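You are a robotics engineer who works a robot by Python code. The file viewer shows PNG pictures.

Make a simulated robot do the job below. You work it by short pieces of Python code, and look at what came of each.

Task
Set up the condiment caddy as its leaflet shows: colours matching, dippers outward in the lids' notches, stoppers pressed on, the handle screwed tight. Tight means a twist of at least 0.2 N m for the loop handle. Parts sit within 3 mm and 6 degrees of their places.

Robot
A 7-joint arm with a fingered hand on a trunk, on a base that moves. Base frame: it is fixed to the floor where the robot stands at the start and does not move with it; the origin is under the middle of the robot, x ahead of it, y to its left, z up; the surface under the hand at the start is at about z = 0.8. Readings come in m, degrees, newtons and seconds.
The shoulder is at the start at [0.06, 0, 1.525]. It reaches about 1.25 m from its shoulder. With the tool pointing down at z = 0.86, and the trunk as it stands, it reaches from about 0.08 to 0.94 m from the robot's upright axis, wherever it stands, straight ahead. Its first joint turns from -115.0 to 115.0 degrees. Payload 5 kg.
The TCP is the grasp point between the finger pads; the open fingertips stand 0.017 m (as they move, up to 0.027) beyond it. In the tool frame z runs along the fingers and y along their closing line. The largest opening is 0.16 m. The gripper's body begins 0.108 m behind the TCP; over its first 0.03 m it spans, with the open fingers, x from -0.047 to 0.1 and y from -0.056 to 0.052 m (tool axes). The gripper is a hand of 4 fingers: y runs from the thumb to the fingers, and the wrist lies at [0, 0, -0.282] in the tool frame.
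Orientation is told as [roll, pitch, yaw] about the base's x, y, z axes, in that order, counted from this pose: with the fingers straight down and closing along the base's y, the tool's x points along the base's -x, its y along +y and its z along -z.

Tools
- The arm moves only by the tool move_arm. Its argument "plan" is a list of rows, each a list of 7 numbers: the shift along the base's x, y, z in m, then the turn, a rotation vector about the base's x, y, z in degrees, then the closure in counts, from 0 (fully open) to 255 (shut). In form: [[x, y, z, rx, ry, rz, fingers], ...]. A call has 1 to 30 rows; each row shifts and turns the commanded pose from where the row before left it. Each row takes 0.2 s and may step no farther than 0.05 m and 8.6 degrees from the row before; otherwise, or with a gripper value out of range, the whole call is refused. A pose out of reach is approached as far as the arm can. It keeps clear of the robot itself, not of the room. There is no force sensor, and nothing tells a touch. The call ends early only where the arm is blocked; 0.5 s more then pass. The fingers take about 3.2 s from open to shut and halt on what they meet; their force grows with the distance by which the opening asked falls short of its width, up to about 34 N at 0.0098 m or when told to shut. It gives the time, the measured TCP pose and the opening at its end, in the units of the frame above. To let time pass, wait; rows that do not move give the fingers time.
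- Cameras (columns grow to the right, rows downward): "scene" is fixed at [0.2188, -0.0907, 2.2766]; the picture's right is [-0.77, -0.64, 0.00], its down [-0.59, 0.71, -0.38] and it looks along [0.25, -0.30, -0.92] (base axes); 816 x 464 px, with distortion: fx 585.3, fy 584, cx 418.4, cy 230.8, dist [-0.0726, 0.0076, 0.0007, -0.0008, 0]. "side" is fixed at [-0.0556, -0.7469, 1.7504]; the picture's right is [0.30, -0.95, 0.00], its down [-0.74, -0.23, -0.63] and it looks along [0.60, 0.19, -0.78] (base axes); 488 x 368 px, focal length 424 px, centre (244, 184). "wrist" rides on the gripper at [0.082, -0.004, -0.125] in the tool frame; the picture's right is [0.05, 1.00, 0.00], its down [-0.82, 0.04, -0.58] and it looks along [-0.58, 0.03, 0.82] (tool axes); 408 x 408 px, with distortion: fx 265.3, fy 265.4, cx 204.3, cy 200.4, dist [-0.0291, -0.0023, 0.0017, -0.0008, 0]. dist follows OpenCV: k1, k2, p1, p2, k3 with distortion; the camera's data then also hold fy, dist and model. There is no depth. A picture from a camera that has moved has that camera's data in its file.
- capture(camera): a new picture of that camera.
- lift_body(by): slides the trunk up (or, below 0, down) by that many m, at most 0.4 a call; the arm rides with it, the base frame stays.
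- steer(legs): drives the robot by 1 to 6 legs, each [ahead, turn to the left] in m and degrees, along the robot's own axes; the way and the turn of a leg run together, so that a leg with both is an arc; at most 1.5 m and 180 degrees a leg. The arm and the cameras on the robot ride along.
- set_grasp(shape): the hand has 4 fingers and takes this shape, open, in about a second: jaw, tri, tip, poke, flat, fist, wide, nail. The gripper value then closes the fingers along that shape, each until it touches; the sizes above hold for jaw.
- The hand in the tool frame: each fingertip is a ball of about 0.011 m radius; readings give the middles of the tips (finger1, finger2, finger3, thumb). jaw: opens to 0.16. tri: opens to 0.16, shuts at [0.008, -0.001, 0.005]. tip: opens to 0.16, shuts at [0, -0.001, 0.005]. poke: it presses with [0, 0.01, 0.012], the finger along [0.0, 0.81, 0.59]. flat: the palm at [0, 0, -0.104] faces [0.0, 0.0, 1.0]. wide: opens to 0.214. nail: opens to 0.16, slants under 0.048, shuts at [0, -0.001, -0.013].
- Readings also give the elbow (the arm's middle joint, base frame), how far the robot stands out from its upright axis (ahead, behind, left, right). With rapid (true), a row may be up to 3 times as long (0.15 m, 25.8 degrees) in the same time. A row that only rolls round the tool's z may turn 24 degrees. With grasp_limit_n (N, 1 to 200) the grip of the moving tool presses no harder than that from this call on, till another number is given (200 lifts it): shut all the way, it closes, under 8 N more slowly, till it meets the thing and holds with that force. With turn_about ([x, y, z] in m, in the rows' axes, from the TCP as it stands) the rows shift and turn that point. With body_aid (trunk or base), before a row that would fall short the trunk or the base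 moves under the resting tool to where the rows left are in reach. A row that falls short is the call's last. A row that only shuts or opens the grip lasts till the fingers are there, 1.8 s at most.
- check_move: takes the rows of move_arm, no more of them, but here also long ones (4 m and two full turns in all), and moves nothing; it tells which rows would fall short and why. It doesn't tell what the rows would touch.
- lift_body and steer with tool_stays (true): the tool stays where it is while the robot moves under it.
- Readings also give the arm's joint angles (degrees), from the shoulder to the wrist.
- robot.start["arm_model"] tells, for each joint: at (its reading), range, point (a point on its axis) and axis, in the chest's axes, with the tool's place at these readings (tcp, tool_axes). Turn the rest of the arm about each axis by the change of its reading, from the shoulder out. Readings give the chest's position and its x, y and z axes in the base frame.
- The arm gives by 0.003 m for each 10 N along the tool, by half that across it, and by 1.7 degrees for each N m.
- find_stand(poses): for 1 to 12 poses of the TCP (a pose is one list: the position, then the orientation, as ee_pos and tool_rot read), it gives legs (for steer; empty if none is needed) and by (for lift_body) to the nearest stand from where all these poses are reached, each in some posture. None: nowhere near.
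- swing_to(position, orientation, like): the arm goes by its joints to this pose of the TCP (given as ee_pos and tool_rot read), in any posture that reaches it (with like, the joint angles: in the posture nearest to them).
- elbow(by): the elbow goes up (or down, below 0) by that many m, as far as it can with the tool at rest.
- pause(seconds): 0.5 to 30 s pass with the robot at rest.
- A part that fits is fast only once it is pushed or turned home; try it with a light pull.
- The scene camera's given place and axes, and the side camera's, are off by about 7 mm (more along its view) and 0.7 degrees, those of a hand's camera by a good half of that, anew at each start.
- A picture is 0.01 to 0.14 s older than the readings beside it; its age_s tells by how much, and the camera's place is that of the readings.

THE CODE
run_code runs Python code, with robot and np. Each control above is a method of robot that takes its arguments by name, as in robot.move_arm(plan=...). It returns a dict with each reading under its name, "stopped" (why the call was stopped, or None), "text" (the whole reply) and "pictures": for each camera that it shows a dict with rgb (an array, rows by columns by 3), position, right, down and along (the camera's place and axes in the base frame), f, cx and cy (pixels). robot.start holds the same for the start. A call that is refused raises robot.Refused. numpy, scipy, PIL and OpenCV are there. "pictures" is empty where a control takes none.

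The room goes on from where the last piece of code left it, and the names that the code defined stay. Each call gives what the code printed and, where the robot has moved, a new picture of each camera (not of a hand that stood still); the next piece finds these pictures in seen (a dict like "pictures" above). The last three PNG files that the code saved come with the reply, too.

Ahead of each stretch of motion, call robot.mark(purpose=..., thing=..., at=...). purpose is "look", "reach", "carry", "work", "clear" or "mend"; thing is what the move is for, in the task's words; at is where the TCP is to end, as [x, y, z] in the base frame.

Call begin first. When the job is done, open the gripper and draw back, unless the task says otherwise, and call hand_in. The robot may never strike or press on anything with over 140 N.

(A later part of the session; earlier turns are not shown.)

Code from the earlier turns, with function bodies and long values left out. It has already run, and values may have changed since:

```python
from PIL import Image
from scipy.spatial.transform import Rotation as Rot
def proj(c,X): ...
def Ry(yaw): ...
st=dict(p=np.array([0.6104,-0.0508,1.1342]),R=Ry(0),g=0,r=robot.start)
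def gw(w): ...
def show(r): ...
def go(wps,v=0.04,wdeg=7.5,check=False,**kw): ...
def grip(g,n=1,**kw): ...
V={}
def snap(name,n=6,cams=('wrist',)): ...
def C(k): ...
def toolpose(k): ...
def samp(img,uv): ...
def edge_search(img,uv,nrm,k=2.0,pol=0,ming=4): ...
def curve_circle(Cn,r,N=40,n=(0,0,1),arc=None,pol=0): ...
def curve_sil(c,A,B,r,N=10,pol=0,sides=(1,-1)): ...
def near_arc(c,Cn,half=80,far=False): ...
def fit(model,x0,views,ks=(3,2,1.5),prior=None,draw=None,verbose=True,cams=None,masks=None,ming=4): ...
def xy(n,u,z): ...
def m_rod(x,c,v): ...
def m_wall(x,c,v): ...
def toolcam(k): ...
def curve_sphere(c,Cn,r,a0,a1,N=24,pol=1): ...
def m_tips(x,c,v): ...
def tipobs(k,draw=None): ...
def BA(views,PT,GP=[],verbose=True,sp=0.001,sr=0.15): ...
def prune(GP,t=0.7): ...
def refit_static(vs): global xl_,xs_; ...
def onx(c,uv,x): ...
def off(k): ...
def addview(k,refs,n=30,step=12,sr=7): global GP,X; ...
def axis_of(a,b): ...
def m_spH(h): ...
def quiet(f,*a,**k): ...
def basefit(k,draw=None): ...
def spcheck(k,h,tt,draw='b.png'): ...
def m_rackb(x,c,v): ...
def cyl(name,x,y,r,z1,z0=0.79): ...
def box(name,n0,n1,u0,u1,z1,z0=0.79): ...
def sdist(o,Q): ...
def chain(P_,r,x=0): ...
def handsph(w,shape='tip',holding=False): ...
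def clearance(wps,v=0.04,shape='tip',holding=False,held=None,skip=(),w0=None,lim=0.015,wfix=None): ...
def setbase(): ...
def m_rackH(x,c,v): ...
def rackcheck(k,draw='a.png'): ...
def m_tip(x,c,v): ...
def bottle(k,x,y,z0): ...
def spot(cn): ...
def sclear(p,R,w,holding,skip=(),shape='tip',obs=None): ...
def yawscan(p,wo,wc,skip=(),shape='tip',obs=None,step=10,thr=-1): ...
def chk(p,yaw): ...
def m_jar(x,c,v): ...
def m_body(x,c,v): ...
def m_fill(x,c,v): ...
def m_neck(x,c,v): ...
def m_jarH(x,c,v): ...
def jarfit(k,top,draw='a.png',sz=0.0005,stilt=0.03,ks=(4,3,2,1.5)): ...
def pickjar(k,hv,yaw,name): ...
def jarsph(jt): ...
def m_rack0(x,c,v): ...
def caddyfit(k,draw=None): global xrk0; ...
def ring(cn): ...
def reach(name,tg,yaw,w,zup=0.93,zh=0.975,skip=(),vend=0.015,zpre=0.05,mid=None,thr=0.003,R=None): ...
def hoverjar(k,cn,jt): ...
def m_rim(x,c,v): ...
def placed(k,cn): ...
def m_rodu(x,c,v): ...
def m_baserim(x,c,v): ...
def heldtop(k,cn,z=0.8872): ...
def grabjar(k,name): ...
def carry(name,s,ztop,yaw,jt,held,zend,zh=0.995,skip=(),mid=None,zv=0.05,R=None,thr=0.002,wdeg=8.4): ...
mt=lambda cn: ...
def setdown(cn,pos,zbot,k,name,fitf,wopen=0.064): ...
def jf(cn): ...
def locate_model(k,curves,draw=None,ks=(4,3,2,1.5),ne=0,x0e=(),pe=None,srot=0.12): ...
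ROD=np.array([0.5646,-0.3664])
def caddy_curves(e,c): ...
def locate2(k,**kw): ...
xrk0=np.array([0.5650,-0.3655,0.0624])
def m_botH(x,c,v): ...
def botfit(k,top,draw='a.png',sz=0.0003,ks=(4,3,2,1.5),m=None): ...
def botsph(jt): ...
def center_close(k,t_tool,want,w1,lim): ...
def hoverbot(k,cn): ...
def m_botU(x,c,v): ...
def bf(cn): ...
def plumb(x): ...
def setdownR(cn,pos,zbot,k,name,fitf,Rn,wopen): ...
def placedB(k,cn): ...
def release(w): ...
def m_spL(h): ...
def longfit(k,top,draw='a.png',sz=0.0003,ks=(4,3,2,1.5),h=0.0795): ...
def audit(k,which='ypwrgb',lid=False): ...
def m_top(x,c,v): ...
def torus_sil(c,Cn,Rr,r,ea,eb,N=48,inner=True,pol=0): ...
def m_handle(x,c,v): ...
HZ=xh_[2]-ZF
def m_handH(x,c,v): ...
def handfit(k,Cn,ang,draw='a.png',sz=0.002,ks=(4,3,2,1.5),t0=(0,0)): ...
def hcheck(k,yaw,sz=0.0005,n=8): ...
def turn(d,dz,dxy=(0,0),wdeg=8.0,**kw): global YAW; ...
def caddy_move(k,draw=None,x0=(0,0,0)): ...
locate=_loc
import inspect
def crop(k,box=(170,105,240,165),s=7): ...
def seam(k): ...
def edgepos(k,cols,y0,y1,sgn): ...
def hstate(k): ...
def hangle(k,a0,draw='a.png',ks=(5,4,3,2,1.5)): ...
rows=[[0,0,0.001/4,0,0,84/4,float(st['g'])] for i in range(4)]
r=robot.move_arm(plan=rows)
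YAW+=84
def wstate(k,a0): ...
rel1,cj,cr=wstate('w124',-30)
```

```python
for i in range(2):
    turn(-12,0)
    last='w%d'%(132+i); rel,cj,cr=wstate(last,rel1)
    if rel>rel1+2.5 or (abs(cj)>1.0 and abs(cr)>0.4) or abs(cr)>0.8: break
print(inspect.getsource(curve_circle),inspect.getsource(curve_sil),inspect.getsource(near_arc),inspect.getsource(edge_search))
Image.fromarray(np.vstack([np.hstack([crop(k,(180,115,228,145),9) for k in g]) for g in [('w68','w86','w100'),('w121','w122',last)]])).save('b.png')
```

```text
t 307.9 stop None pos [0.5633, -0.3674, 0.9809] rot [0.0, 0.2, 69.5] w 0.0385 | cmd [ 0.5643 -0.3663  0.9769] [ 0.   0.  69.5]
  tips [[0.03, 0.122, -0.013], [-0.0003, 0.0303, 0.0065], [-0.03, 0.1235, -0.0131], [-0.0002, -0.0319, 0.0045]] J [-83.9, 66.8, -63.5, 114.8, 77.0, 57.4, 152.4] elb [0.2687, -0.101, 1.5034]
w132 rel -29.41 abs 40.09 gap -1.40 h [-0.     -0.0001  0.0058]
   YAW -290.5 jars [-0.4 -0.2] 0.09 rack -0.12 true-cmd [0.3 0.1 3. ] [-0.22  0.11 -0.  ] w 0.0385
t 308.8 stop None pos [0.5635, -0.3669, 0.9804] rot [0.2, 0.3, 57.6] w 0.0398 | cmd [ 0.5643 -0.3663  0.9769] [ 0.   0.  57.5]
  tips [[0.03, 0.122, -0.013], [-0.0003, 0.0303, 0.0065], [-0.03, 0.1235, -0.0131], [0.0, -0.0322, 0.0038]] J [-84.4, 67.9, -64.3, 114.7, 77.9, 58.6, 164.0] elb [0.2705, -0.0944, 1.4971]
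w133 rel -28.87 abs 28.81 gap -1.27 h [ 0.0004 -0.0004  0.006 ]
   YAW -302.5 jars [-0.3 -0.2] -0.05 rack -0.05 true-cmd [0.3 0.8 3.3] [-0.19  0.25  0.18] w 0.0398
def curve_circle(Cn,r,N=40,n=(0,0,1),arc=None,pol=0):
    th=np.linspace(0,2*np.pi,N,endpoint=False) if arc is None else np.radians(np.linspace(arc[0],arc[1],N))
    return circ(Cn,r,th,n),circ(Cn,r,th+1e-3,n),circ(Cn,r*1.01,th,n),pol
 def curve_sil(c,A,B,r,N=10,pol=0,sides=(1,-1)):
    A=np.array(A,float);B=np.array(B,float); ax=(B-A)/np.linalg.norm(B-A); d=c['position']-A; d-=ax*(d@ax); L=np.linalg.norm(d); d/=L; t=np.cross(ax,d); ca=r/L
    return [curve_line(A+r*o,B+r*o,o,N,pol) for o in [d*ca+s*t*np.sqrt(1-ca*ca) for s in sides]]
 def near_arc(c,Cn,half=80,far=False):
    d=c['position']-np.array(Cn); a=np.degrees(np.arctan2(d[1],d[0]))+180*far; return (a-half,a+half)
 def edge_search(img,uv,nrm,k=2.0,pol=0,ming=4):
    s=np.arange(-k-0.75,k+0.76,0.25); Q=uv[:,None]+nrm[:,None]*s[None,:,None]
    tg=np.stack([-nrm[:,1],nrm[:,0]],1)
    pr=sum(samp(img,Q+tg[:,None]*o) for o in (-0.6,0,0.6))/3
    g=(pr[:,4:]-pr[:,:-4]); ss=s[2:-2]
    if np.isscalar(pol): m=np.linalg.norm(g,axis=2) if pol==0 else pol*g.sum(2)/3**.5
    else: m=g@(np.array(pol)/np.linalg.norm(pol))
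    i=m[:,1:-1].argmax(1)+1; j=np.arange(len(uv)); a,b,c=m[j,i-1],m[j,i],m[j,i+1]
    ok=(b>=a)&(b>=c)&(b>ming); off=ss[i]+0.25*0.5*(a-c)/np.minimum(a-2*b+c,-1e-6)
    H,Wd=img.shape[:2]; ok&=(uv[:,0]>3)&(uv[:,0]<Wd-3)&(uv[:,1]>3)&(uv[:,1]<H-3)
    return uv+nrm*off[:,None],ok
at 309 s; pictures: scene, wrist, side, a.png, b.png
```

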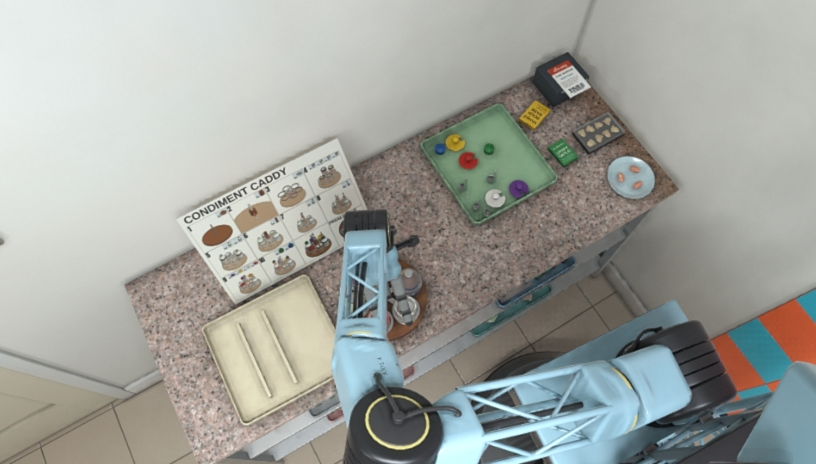

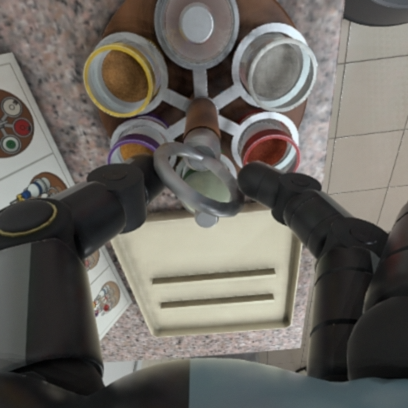

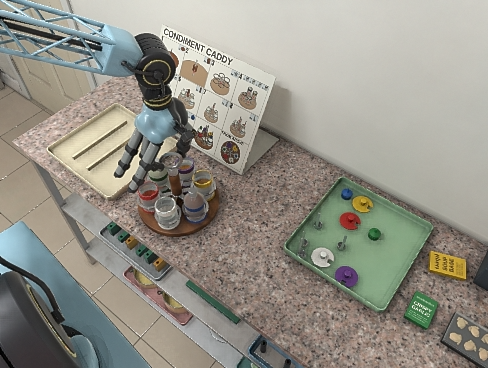

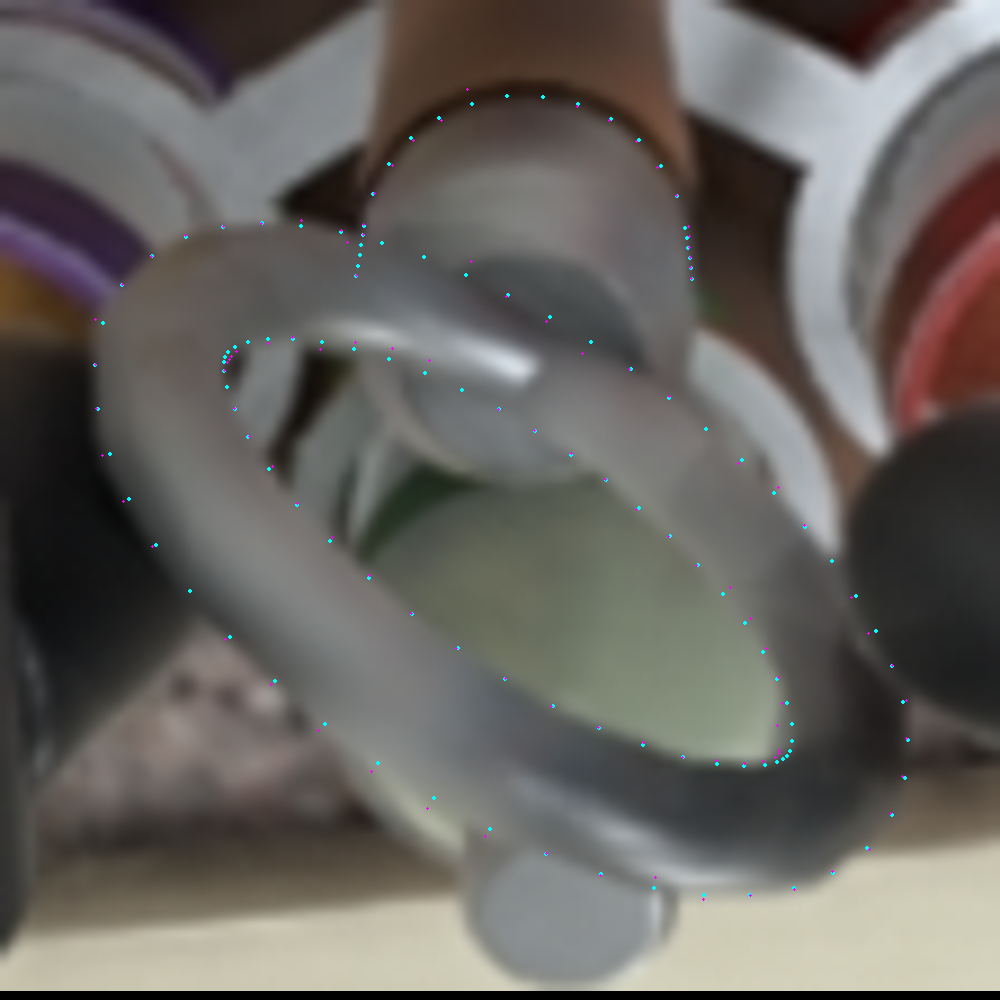

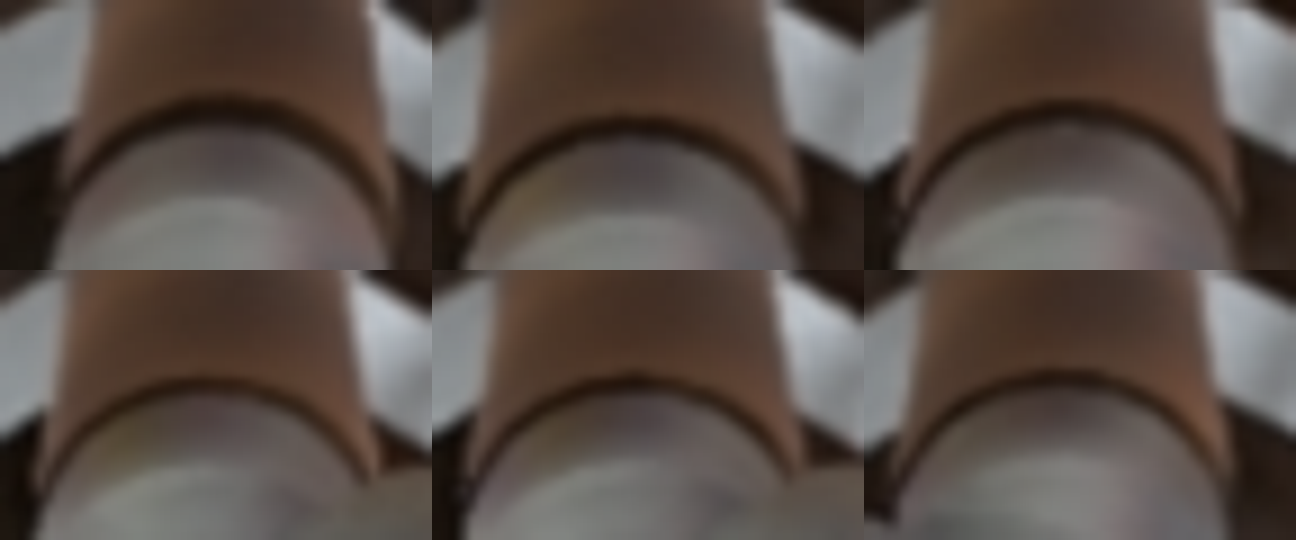

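```python
robot.mark(purpose='reach',thing='loop handle',at=[0.5640,-0.3665,0.9785])
grip(gw(0.074))
rows=[[-0.0005/16,-0.0003/16,0,0,0,365/16,float(st['g'])] for i in range(16)]
r=robot.move_arm(plan=rows); st['r']=r; YAW+=365; st['R']=Ry(YAW); st['p']=st['p']+[-0.0005,-0.0003,0]; show(r)
grip(gw(0.039),grasp_limit_n=15)
rel,cj,cr=wstate('w134',-34)
```

```text
t 309.8 stop None pos [0.563, -0.3667, 0.9805] rot [0.1, 0.1, 57.8] w 0.073 | cmd [ 0.5643 -0.3663  0.9769] [ 0.   0.  57.5]
  tips [[0.03, 0.122, -0.013], [-0.0004, 0.0469, 0.0064], [-0.03, 0.1235, -0.0131], [0.0001, -0.05, 0.004]] J [-84.4, 67.8, -64.3, 114.7, 77.9, 58.5, 163.9] elb [0.2705, -0.0944, 1.4971]
t 313.9 stop None pos [0.5636, -0.3668, 0.9805] rot [0.0, 0.2, 62.7] w 0.0737 | cmd [ 0.5638 -0.3666  0.9769] [ 0.   0.  62.5]
  tips [[0.03, 0.122, -0.013], [-0.0004, 0.0469, 0.0064], [-0.03, 0.1235, -0.0131], [0.0001, -0.05, 0.004]] J [-41.3, 41.8, -5.2, 114.8, 8.2, 23.9, -149.5] elb [0.3412, -0.3854, 1.6689]
t 315.8 stop None pos [0.5637, -0.3672, 0.9804] rot [0.0, 0.1, 62.2] w 0.0387 | cmd [ 0.5638 -0.3666  0.9769] [ 0.   0.  62.5]
  tips [[0.0304, 0.1201, -0.0106], [-0.0004, 0.0305, 0.0059], [-0.0292, 0.1177, -0.009], [0.0005, -0.0325, 0.0042]] J [-41.3, 41.8, -5.3, 114.8, 8.4, 23.8, -149.2] elb [0.3381, -0.3826, 1.6669]
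w134 rel -33.41 abs 28.79 gap -1.39 h [ 0.0003 -0.0001  0.0059]
   YAW 62.5 jars [-0.3 -0.3] -0.01 rack -0.18 true-cmd [1.1 0.7 3.2] [-0.11  0.1  -0.29] w 0.0387
at 316 s; pictures: scene, wrist, side, a.png
```

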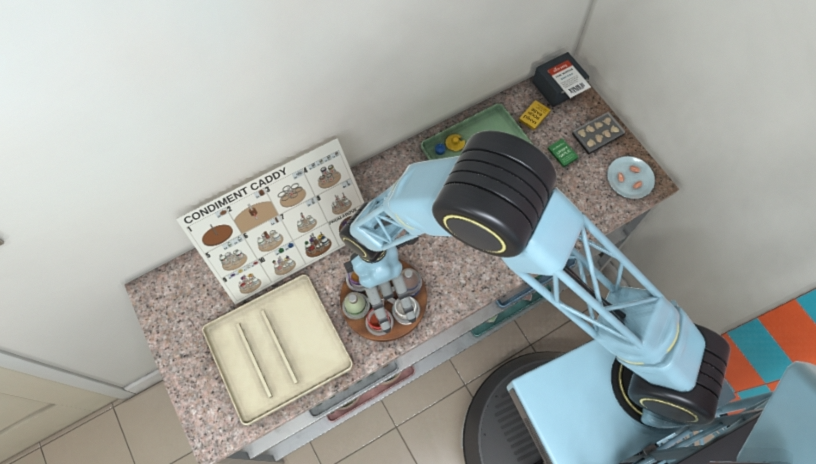

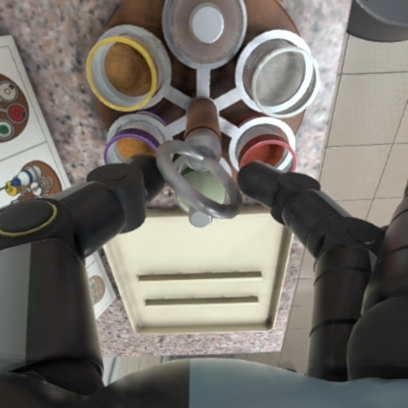

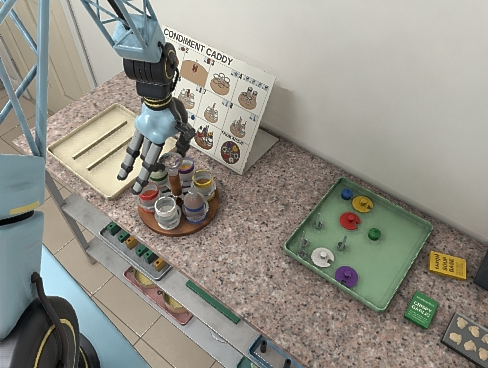

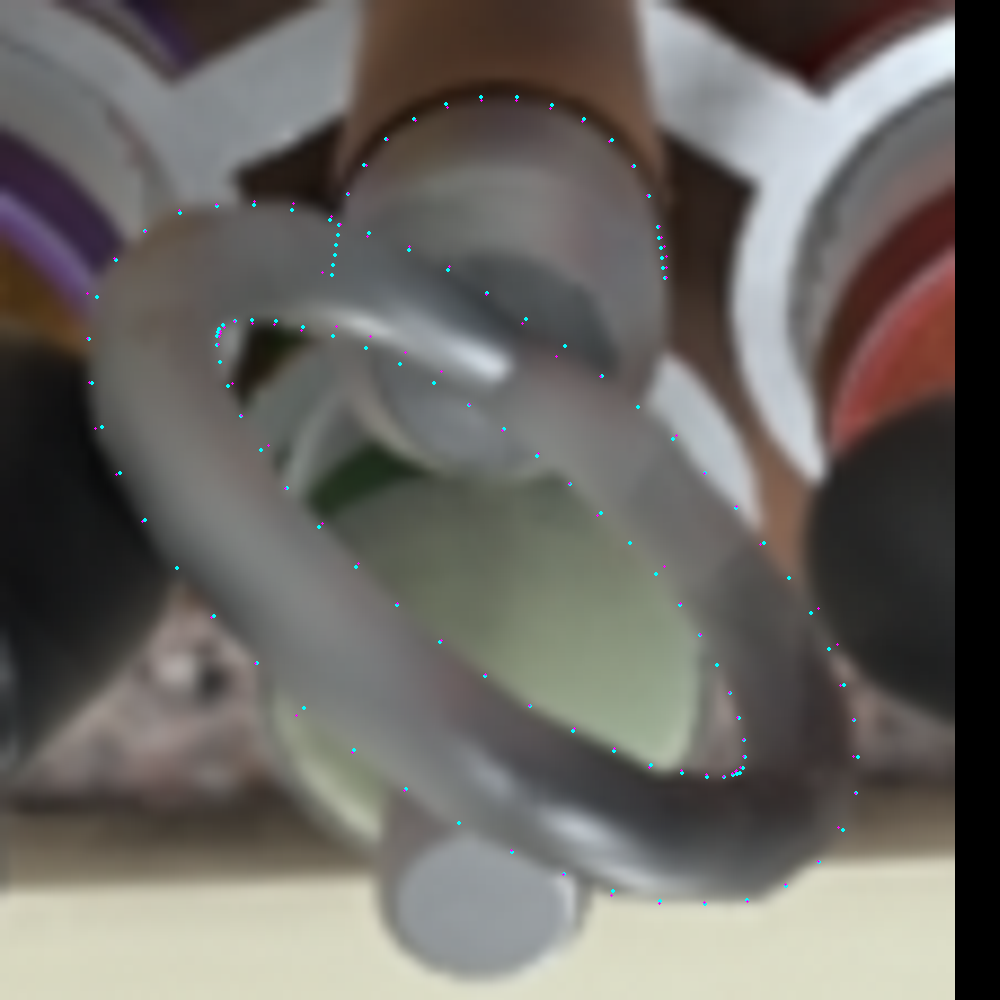

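```python
HZ0=[0.9740]
def hangle(k,a0,draw='a.png',ks=(5,4,3,2,1.5)):
    p,R=toolpose(k); ty=np.degrees(np.arctan2(R[1,1],R[0,1]))
    x=quiet(fit,m_handH,[0.5647,-0.3662,HZ0[0],np.radians(ty+a0),0,0],[k],ks=ks,ming=2,draw=draw,prior=lambda x:[(x[0]-0.5647)/0.0001,(x[1]+0.3662)/0.0001,(x[2]-HZ0[0])/0.002,x[4]/0.002,x[5]/0.002])
    rel=(np.degrees(x[3])-ty+90)%180-90
    print(k,'rel %.2f'%rel,'abs %.2f'%((np.degrees(x[3])+90)%180),'gap %.2f'%((x[2]-HZ-0.9294)*1000),'h',(R.T@(x[:3]-p)).round(4)); return rel,x
def rackscan(k,lo=-24,hi=6):
    c=C(k); g=V[k]['rgbf']; out=[]; A=np.arange(lo,hi,0.25)
    for a in A:
        s=[]
        for q in m_rack0([xrk0[0],xrk0[1],0.0695+np.radians(a)],c,k):
            uv=proj(c,q[0]); nr=proj(c,q[2])-uv; t=proj(c,q[1])-uv; t/=np.linalg.norm(t,axis=1,keepdims=True)+1e-12; nr=np.stack([-t[:,1],t[:,0]],1)
            ok=(uv>3).all(1)&(uv<404).all(1)
            if ok.any(): s.append(np.minimum(np.linalg.norm(samp(g,(uv+nr*0.7)[ok][:,None])-samp(g,(uv-nr*0.7)[ok][:,None]),axis=2)[:,0],80))
        out.append(np.concatenate(s).mean())
    return A[np.argmax(out)],max(out)/np.median(out)
print(rackscan('w134'),rackscan('w111'),rackscan('w118'))
robot.mark(purpose='work',thing='loop handle',at=[0.5640,-0.3665,0.977])
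KN=135
for i in range(11):
    turn(-21 if i==0 else -16,-0.00006)
    last='w%d'%KN; KN+=1; rel,cj,cr=wstate(last,-28.3); rs=rackscan(last); print('   scan',rs)
    if rel>-25 or abs(rs[0])>0.8 or st['r']['grip_width']>0.0425: break
```

```text
(np.float64(-0.25), np.float32(2.2208643)) (np.float64(0.0), np.float32(2.497415)) (np.float64(-0.25), np.float32(2.369467))
t 317.1 stop None pos [0.5649, -0.3658, 0.9805] rot [0.0, 0.2, 41.4] w 0.0387 | cmd [ 0.5638 -0.3666  0.9768] [ 0.   0.  41.5]
  tips [[0.0302, 0.1246, -0.0154], [-0.0004, 0.0305, 0.0059], [-0.0302, 0.1234, -0.0146], [0.0005, -0.0325, 0.0042]] J [-44.4, 42.1, -9.1, 114.7, 15.0, 24.3, -134.1] elb [0.3366, -0.3692, 1.6651]
w135 rel -28.36 abs 12.94 gap -1.46 h [0.     0.0002 0.0058]
   YAW 41.5 jars [-0.4 -0.1] -0.04 rack -1.03 true-cmd [1.  0.4 3. ] [-0.06  0.09 -0.21] w 0.0387
   scan (np.float64(-1.0), np.float32(2.4556038))
at 317 s; pictures: scene, wrist, side, a.png
```

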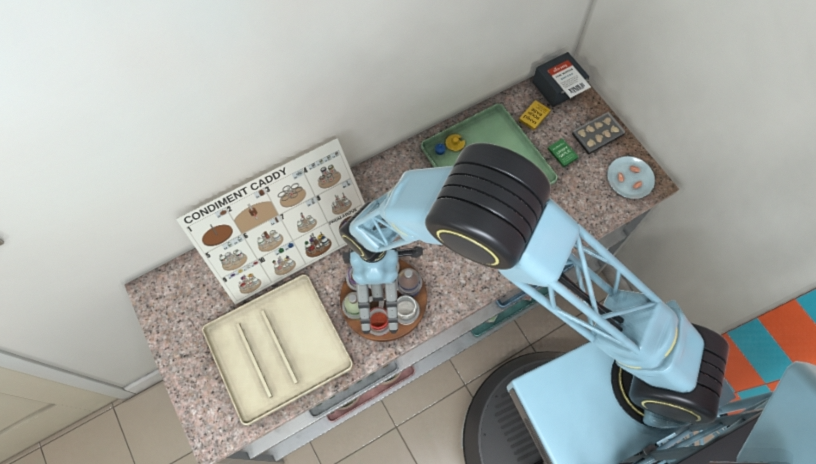

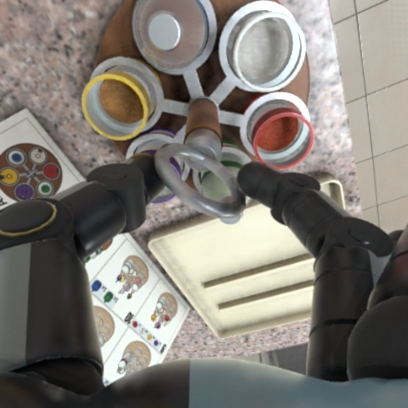

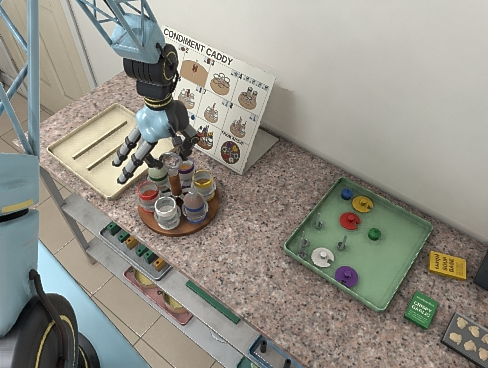

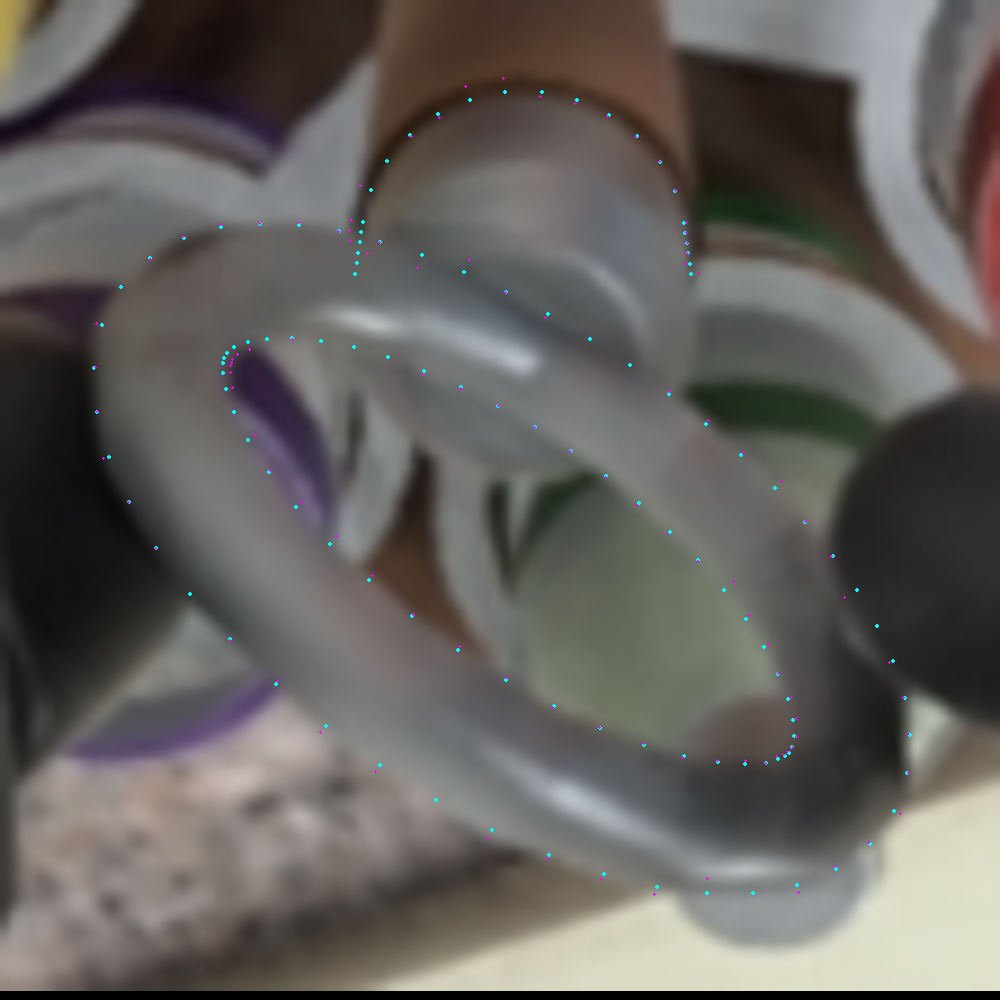

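```python
def wstep(d):
    global KN,last,xrk0
    turn(d,0)
    last='w%d'%KN; KN+=1; snap(last,n=5); quiet(locate,last); rs=rackscan(last); xrk0=np.array([xrk0[0],xrk0[1],0.0695+np.radians(rs[0])])
    rel,x=hangle(last,-28.3); p,R=toolpose(last)
    cm=quiet(caddy_move,last); rk=quiet(fit,m_rack0,xrk0,[last],ks=(3,2,1.5),ming=2)
    e=np.degrees(Rot.from_matrix(R@V[last]['cR'].T).as_rotvec())
    print('   YAW',YAW,'jars',(cm[:2]*1000).round(1),np.degrees(cm[2]).round(2),'rack',((rk[:2]-ROD)*1000).round(1),'%.2f'%np.degrees(rk[2]-0.0695),'true-cmd',((p-V[last]['cp'])*1000).round(1),e.round(2),'w',st['r']['grip_width'])
    return rel,np.degrees(cm[2]),np.degrees(rk[2]-0.0695)
for i in range(4):
    rel,cj,cr=wstep(-6)
    if rel>-26 or cr<-2.2 or abs(cj)>0.8: break
```

```text
t 317.6 stop None pos [0.5652, -0.368, 0.9813] rot [0.0, 0.1, 35.5] w 0.0387 | cmd [ 0.5638 -0.3666  0.9768] [ 0.   0.  35.5]
  tips [[0.0302, 0.1246, -0.0154], [0.0003, 0.0308, 0.0066], [-0.0301, 0.1246, -0.0147], [0.0005, -0.0325, 0.0042]] J [-45.3, 42.2, -10.3, 114.7, 16.7, 24.6, -129.8] elb [0.3379, -0.362, 1.6653]
w136 rel -27.97 abs 7.74 gap -1.46 h [0.0003 0.0004 0.0062]
   YAW 35.5 jars [-0.4 -0.4] 0.06 rack [0.2 0.6] -1.03 true-cmd [1.5 0.1 3.4] [-0.02  0.11  0.2 ] w 0.0387
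t 318.2 stop None pos [0.5653, -0.3685, 0.9809] rot [0.0, 0.1, 29.2] w 0.0387 | cmd [ 0.5638 -0.3666  0.9768] [ 0.   0.  29.5]
  tips [[0.0302, 0.1246, -0.0154], [0.0003, 0.0308, 0.0066], [-0.0301, 0.1246, -0.0147], [0.0005, -0.0325, 0.0042]] J [-46.8, 42.5, -12.2, 114.7, 19.9, 24.9, -126.4] elb [0.3365, -0.3517, 1.6647]
w137 rel -28.29 abs 1.05 gap -1.56 h [0.0002 0.0008 0.0059]
   YAW 29.5 jars [-0.4 -0.4] 0.06 rack [0.2 0.6] -1.76 true-cmd [ 1.6 -0.2  3. ] [ 0.02  0.13 -0.16] w 0.0387
t 318.9 stop None pos [0.5649, -0.3667, 0.9812] rot [0.0, 0.1, 23.2] w 0.039 | cmd [ 0.5638 -0.3666  0.9768] [ 0.   0.  23.5]
  tips [[0.0302, 0.1246, -0.0154], [0.0003, 0.0308, 0.0066], [-0.0301, 0.1246, -0.0147], [0.0002, -0.0326, 0.0042]] J [-47.8, 42.6, -13.3, 114.8, 21.7, 25.0, -121.8] elb [0.3327, -0.3487, 1.6638]
w138 rel -28.11 abs 175.12 gap -1.49 h [0.     0.0003 0.0058]
   YAW 23.5 jars [-0.4 -0.4] 0.14 rack [0.2 0.6] -1.79 true-cmd [ 1.2 -0.   3. ] [ 0.05  0.13 -0.27] w 0.039
t 319.5 stop None pos [0.564, -0.3666, 0.9797] rot [0.0, 0.2, 17.6] w 0.0403 | cmd [ 0.5638 -0.3666  0.9768] [ 0.   0.  17.5]
  tips [[0.0302, 0.1246, -0.0154], [0.0003, 0.0308, 0.0066], [-0.0301, 0.1246, -0.0147], [0.0002, -0.0326, 0.0042]] J [-48.7, 42.8, -14.4, 114.7, 23.4, 25.3, -117.6] elb [0.3315, -0.3436, 1.6614]
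w139 rel -27.93 abs 169.62 gap -1.97 h [-0.     -0.0004  0.0062]
   YAW 17.5 jars [-0.4 -0.1] 0.06 rack [0.1 0.6] -1.83 true-cmd [0.9 0.6 2.9] [0.04 0.11 0.04] w 0.0403
at 319 s; pictures: scene, wrist, side, a.png
```

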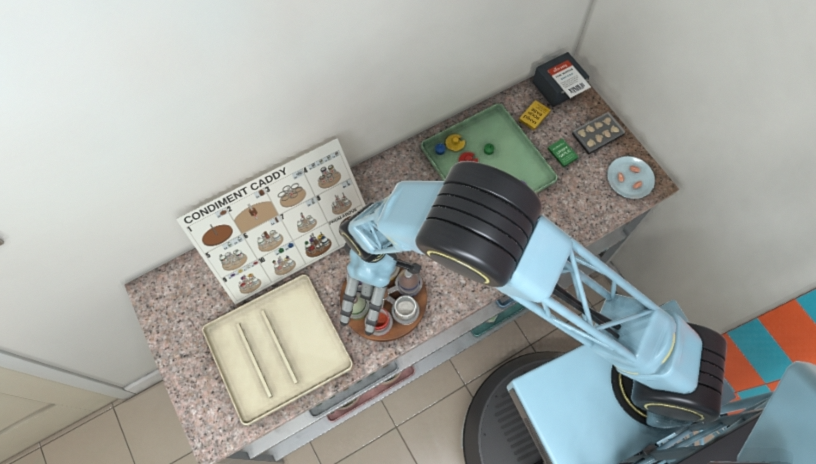

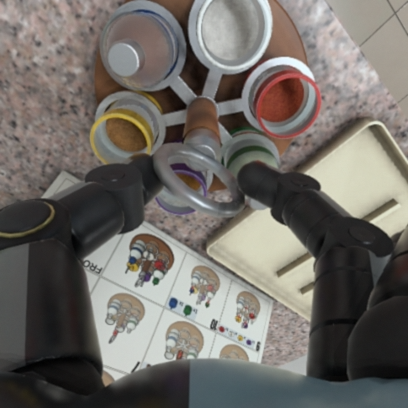

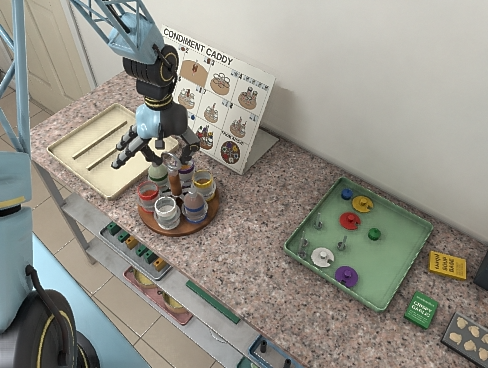

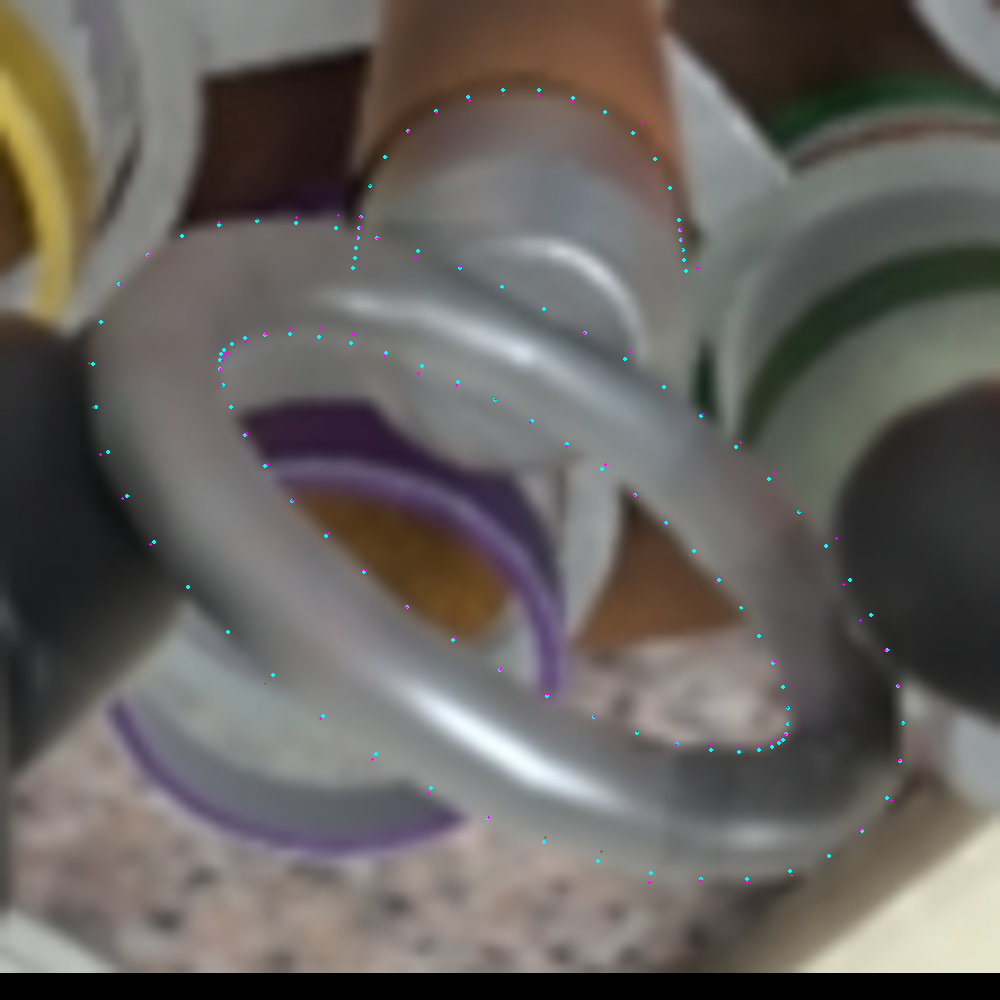

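```python
for i in range(6):
    rel,cj,cr=wstep(-8)
    if rel>-26 or cr<-2.6 or abs(cj)>0.8: break
```

```text
t 320.1 stop None pos [0.5656, -0.3674, 0.9801] rot [0.0, 0.2, 9.6] w 0.0391 | cmd [ 0.5638 -0.3666  0.9768] [0.  0.  9.5]
  tips [[0.0302, 0.1246, -0.0154], [0.0003, 0.0308, 0.0066], [-0.0301, 0.1246, -0.0147], [0.0003, -0.0314, 0.0043]] J [-50.5, 43.2, -16.7, 114.6, 26.9, 26.1, -112.6] elb [0.3282, -0.3318, 1.6616]
w140 rel -27.58 abs 161.91 gap -1.78 h [0.0003 0.0001 0.0058]
   YAW 9.5 jars [-0.3  0. ] -0.01 rack [0.1 0.6] -1.83 true-cmd [1.3 0.2 2.7] [ 0.07  0.17 -0.  ] w 0.0391
t 320.7 stop None pos [0.5654, -0.3672, 0.9804] rot [0.0, 0.1, 1.6] w 0.0385 | cmd [ 0.5638 -0.3666  0.9768] [0.  0.  1.5]
  tips [[0.0302, 0.1246, -0.0154], [0.0003, 0.0308, 0.0066], [-0.0301, 0.1246, -0.0147], [0.0003, -0.0314, 0.0043]] J [-51.7, 43.4, -18.3, 114.7, 29.1, 26.5, -106.5] elb [0.3311, -0.3257, 1.6568]
w141 rel -27.43 abs 154.18 gap -1.84 h [ 0.0002 -0.0001  0.0063]
   YAW 1.5 jars [-0.3 -0. ] -0.03 rack [0.2 0.7] -1.88 true-cmd [1.2 0.4 3.1] [0.05 0.15 0.1 ] w 0.0385
t 321.2 stop None pos [0.5656, -0.3671, 0.9805] rot [0.0, 0.2, -6.7] w 0.0385 | cmd [ 0.5638 -0.3666  0.9768] [ 0.   0.  -6.5]
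  tips [[0.0302, 0.1246, -0.0154], [0.0003, 0.0308, 0.0066], [-0.0301, 0.1246, -0.0147], [0.0003, -0.0314, 0.0043]] J [-53.0, 43.7, -19.9, 114.6, 31.5, 27.0, -100.1] elb [0.3255, -0.319, 1.6568]
w142 rel -27.00 abs 146.26 gap -1.62 h [ 0.0005 -0.0002  0.0061]
   YAW -6.5 jars [-0.3  0.2] 0.06 rack [0.2 0.7] -1.81 true-cmd [1.5 0.6 3.1] [ 0.06  0.17 -0.24] w 0.0385
t 321.7 stop None pos [0.5657, -0.367, 0.9805] rot [-0.1, 0.2, -14.6] w 0.04 | cmd [ 0.5638 -0.3666  0.9768] [  0.    0.  -14.5]
  tips [[0.0302, 0.1246, -0.0154], [0.0, 0.03, 0.0054], [-0.0301, 0.1246, -0.0147], [-0.0005, -0.0331, 0.0042]] J [-55.0, 44.2, -22.3, 114.6, 34.7, 28.0, -94.9] elb [0.3257, -0.3072, 1.6532]
w143 rel -27.14 abs 138.19 gap -1.71 h [ 0.0002 -0.0004  0.0062]
   YAW -14.5 jars [-0.6  0.1] -0.1 rack [0.1 0.7] -1.76 true-cmd [1.3 0.7 3.1] [ 0.1   0.18 -0.17] w 0.04
t 322.3 stop None pos [0.5658, -0.3669, 0.9804] rot [0.0, 0.2, -22.5] w 0.0384 | cmd [ 0.5638 -0.3666  0.9768] [  0.    0.  -22.5]
  tips [[0.0302, 0.1246, -0.0154], [0.0003, 0.0313, 0.0067], [-0.0301, 0.1246, -0.0147], [-0.0005, -0.0331, 0.0042]] J [-56.2, 44.6, -23.8, 114.6, 36.7, 28.5, -88.7] elb [0.3237, -0.2969, 1.6507]
w144 rel -26.66 abs 130.81 gap -1.29 h [ 0.0006 -0.0006  0.0058]
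   YAW -22.5 jars [-0.5  0.2] -0.23 rack [0.3 0.7] -1.90 true-cmd [1.7 0.7 3.1] [ 0.09  0.2  -0.04] w 0.0384
t 323.0 stop None pos [0.5656, -0.3673, 0.9799] rot [-0.1, 0.2, -30.6] w 0.0401 | cmd [ 0.5638 -0.3666  0.9768] [  0.    0.  -30.5]
  tips [[0.0302, 0.1246, -0.0154], [0.0001, 0.0309, 0.0053], [-0.0301, 0.1246, -0.0147], [0.0001, -0.0321, 0.0039]] J [-57.4, 45.0, -25.4, 114.6, 38.7, 29.1, -82.3] elb [0.3216, -0.2939, 1.6474]
w145 rel -26.43 abs 122.95 gap -1.40 h [ 0.0005 -0.0001  0.0054]
   YAW -30.5 jars [-0.5  0.2] -0.2 rack [0.3 0.9] -1.94 true-cmd [1.5 0.4 2.7] [ 0.03  0.22 -0.12] w 0.0401
at 323 s; pictures: scene, wrist, side, a.png
```

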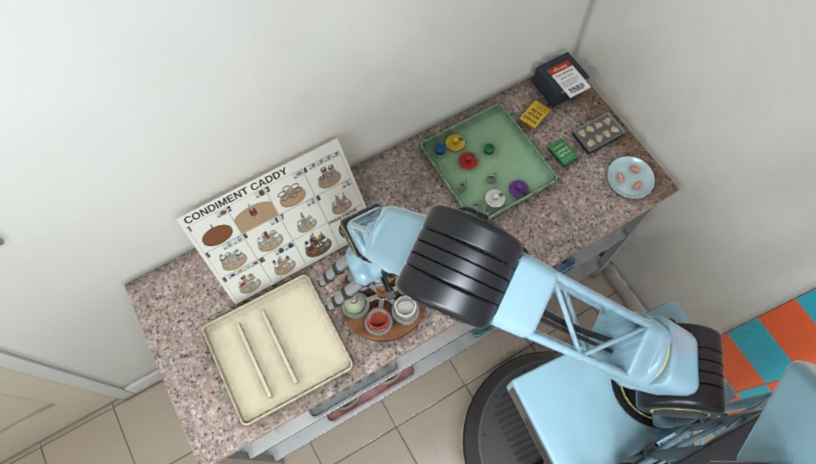

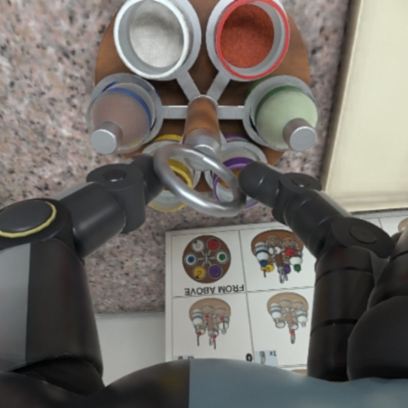

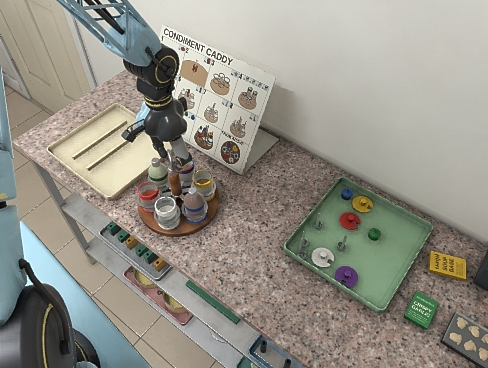

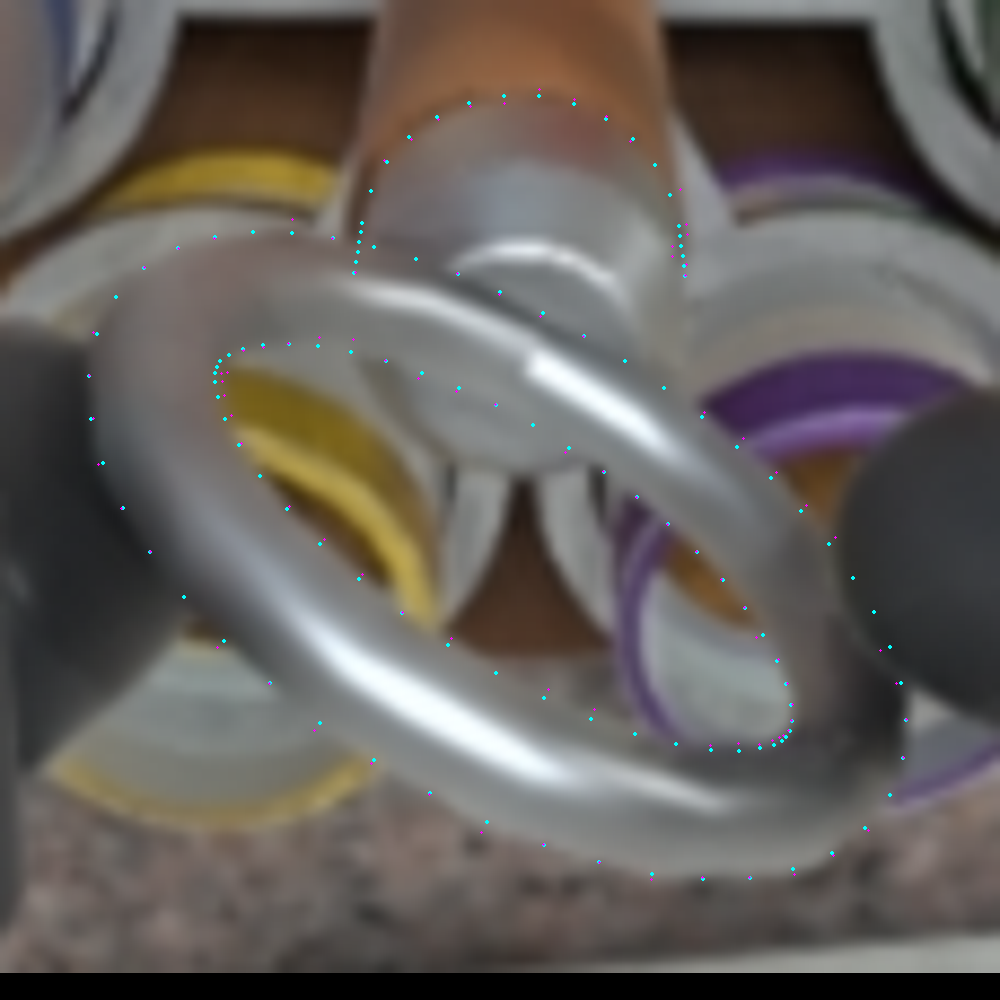

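```python
for i in range(7):
    rel,cj,cr=wstep(-8)
    if rel>-23 or cr<-2.7 or abs(cj)>0.9: break
```

```text
t 323.6 stop None pos [0.5657, -0.3675, 0.98] rot [-0.1, 0.3, -38.4] w 0.0395 | cmd [ 0.5638 -0.3666  0.9768] [  0.    0.  -38.5]
  tips [[0.0302, 0.1246, -0.0154], [0.0001, 0.0297, 0.0062], [-0.0301, 0.1246, -0.0147], [0.0001, -0.0321, 0.0039]] J [-59.0, 45.7, -27.5, 114.6, 41.5, 30.0, -76.7] elb [0.3206, -0.2841, 1.6439]
w146 rel -25.79 abs 115.71 gap -1.45 h [0.0006 0.0001 0.0056]
   YAW -38.5 jars [-0.3  0.4] -0.15 rack [0.3 0.8] -1.94 true-cmd [1.5 0.1 2.8] [0.05 0.2  0.  ] w 0.0395
t 324.2 stop None pos [0.5655, -0.3676, 0.9802] rot [0.0, 0.2, -46.3] w 0.0395 | cmd [ 0.5638 -0.3666  0.9768] [  0.    0.  -46.5]
  tips [[0.0302, 0.1246, -0.0154], [0.0, 0.0298, 0.0071], [-0.0301, 0.1246, -0.0147], [0.0001, -0.0321, 0.0039]] J [-60.2, 46.0, -28.9, 114.7, 43.4, 30.5, -70.4] elb [0.3179, -0.2776, 1.6428]
w147 rel -26.07 abs 107.67 gap -1.41 h [0.0004 0.0001 0.0057]
   YAW -46.5 jars [0.  0.3] -0.36 rack [0.2 0.9] -2.11 true-cmd [1.1 0.1 2.9] [0.03 0.04 0.24] w 0.0395
t 324.8 stop None pos [0.5652, -0.3672, 0.9812] rot [-0.1, 0.1, -54.3] w 0.039 | cmd [ 0.5638 -0.3666  0.9768] [  0.    0.  -54.5]
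  tips [[0.0302, 0.1246, -0.0154], [-0.0004, 0.0308, 0.0066], [-0.0301, 0.1246, -0.0147], [0.0001, -0.0321, 0.0039]] J [-61.9, 46.7, -31.2, 114.8, 46.2, 31.7, -64.6] elb [0.3161, -0.2656, 1.6399]
w148 rel -25.42 abs 100.18 gap -1.66 h [0.0004 0.0006 0.0065]
   YAW -54.5 jars [-0.4  0.3] -0.02 rack [0.2 0.7] -2.30 true-cmd [ 0.7 -0.2  3.5] [0.07 0.12 0.1 ] w 0.039
t 325.4 stop None pos [0.5651, -0.3671, 0.981] rot [-0.2, 0.2, -62.1] w 0.039 | cmd [ 0.5638 -0.3666  0.9768] [  0.    0.  -62.5]
  tips [[0.0302, 0.1246, -0.0154], [-0.0004, 0.0308, 0.0066], [-0.0301, 0.1246, -0.0147], [0.0001, -0.0321, 0.0039]] J [-62.9, 47.2, -32.6, 114.7, 47.8, 32.4, -58.1] elb [0.3151, -0.2599, 1.6392]
w149 rel -24.98 abs 92.90 gap -1.62 h [0.0003 0.0005 0.0062]
   YAW -62.5 jars [-0.   0.4] -0.25 rack [0.2 0.8] -2.25 true-cmd [ 0.6 -0.1  3.2] [0.07 0.18 0.38] w 0.039
t 326.0 stop None pos [0.5646, -0.3672, 0.981] rot [-0.2, 0.2, -70.0] w 0.039 | cmd [ 0.5638 -0.3666  0.9768] [  0.    0.  -70.5]
  tips [[0.0302, 0.1246, -0.0154], [0.0, 0.03, 0.0073], [-0.0301, 0.1246, -0.0147], [0.0005, -0.0334, 0.0039]] J [-64.5, 48.0, -34.8, 114.6, 49.9, 33.9, -51.7] elb [0.3144, -0.2512, 1.6345]
w150 rel -24.71 abs 85.17 gap -1.57 h [ 0.0005 -0.0003  0.006 ]
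   YAW -70.5 jars [0.1 0.3] -0.33 rack [0.1 0.8] -2.45 true-cmd [1.3 0.  3.1] [0.12 0.26 0.37] w 0.039
t 326.7 stop None pos [0.5645, -0.3671, 0.9814] rot [-0.2, 0.1, -78.1] w 0.0382 | cmd [ 0.5638 -0.3666  0.9768] [  0.    0.  -78.5]
  tips [[0.0302, 0.1246, -0.0154], [0.0, 0.03, 0.0073], [-0.0301, 0.1246, -0.0147], [0.0005, -0.0334, 0.0039]] J [-65.6, 48.4, -36.1, 114.7, 51.5, 34.5, -44.9] elb [0.3107, -0.2404, 1.6294]
w151 rel -24.28 abs 77.55 gap -1.79 h [ 0.0003 -0.0004  0.0067]
   YAW -78.5 jars [0.1 0.2] -0.31 rack [0.2 0.8] -2.45 true-cmd [1.3 0.1 3.5] [0.14 0.17 0.33] w 0.0382
t 327.4 stop None pos [0.5643, -0.3671, 0.9811] rot [-0.2, 0.0, -86.0] w 0.041 | cmd [ 0.5638 -0.3666  0.9768] [  0.    0.  -86.5]
  tips [[0.0296, 0.1234, -0.0138], [-0.0002, 0.0298, 0.0067], [-0.0299, 0.1237, -0.014], [0.0005, -0.0334, 0.0039]] J [-67.1, 49.5, -38.1, 114.6, 53.9, 35.7, -38.6] elb [0.3062, -0.2353, 1.6224]
w152 rel -24.16 abs 69.74 gap -1.76 h [ 0.0001 -0.0002  0.0062]
   YAW -86.5 jars [0.2 0.4] -0.21 rack [0.2 0.8] -2.54 true-cmd [1.  0.2 3.1] [0.1  0.19 0.4 ] w 0.041
at 327 s; pictures: scene, wrist, side, a.png
```

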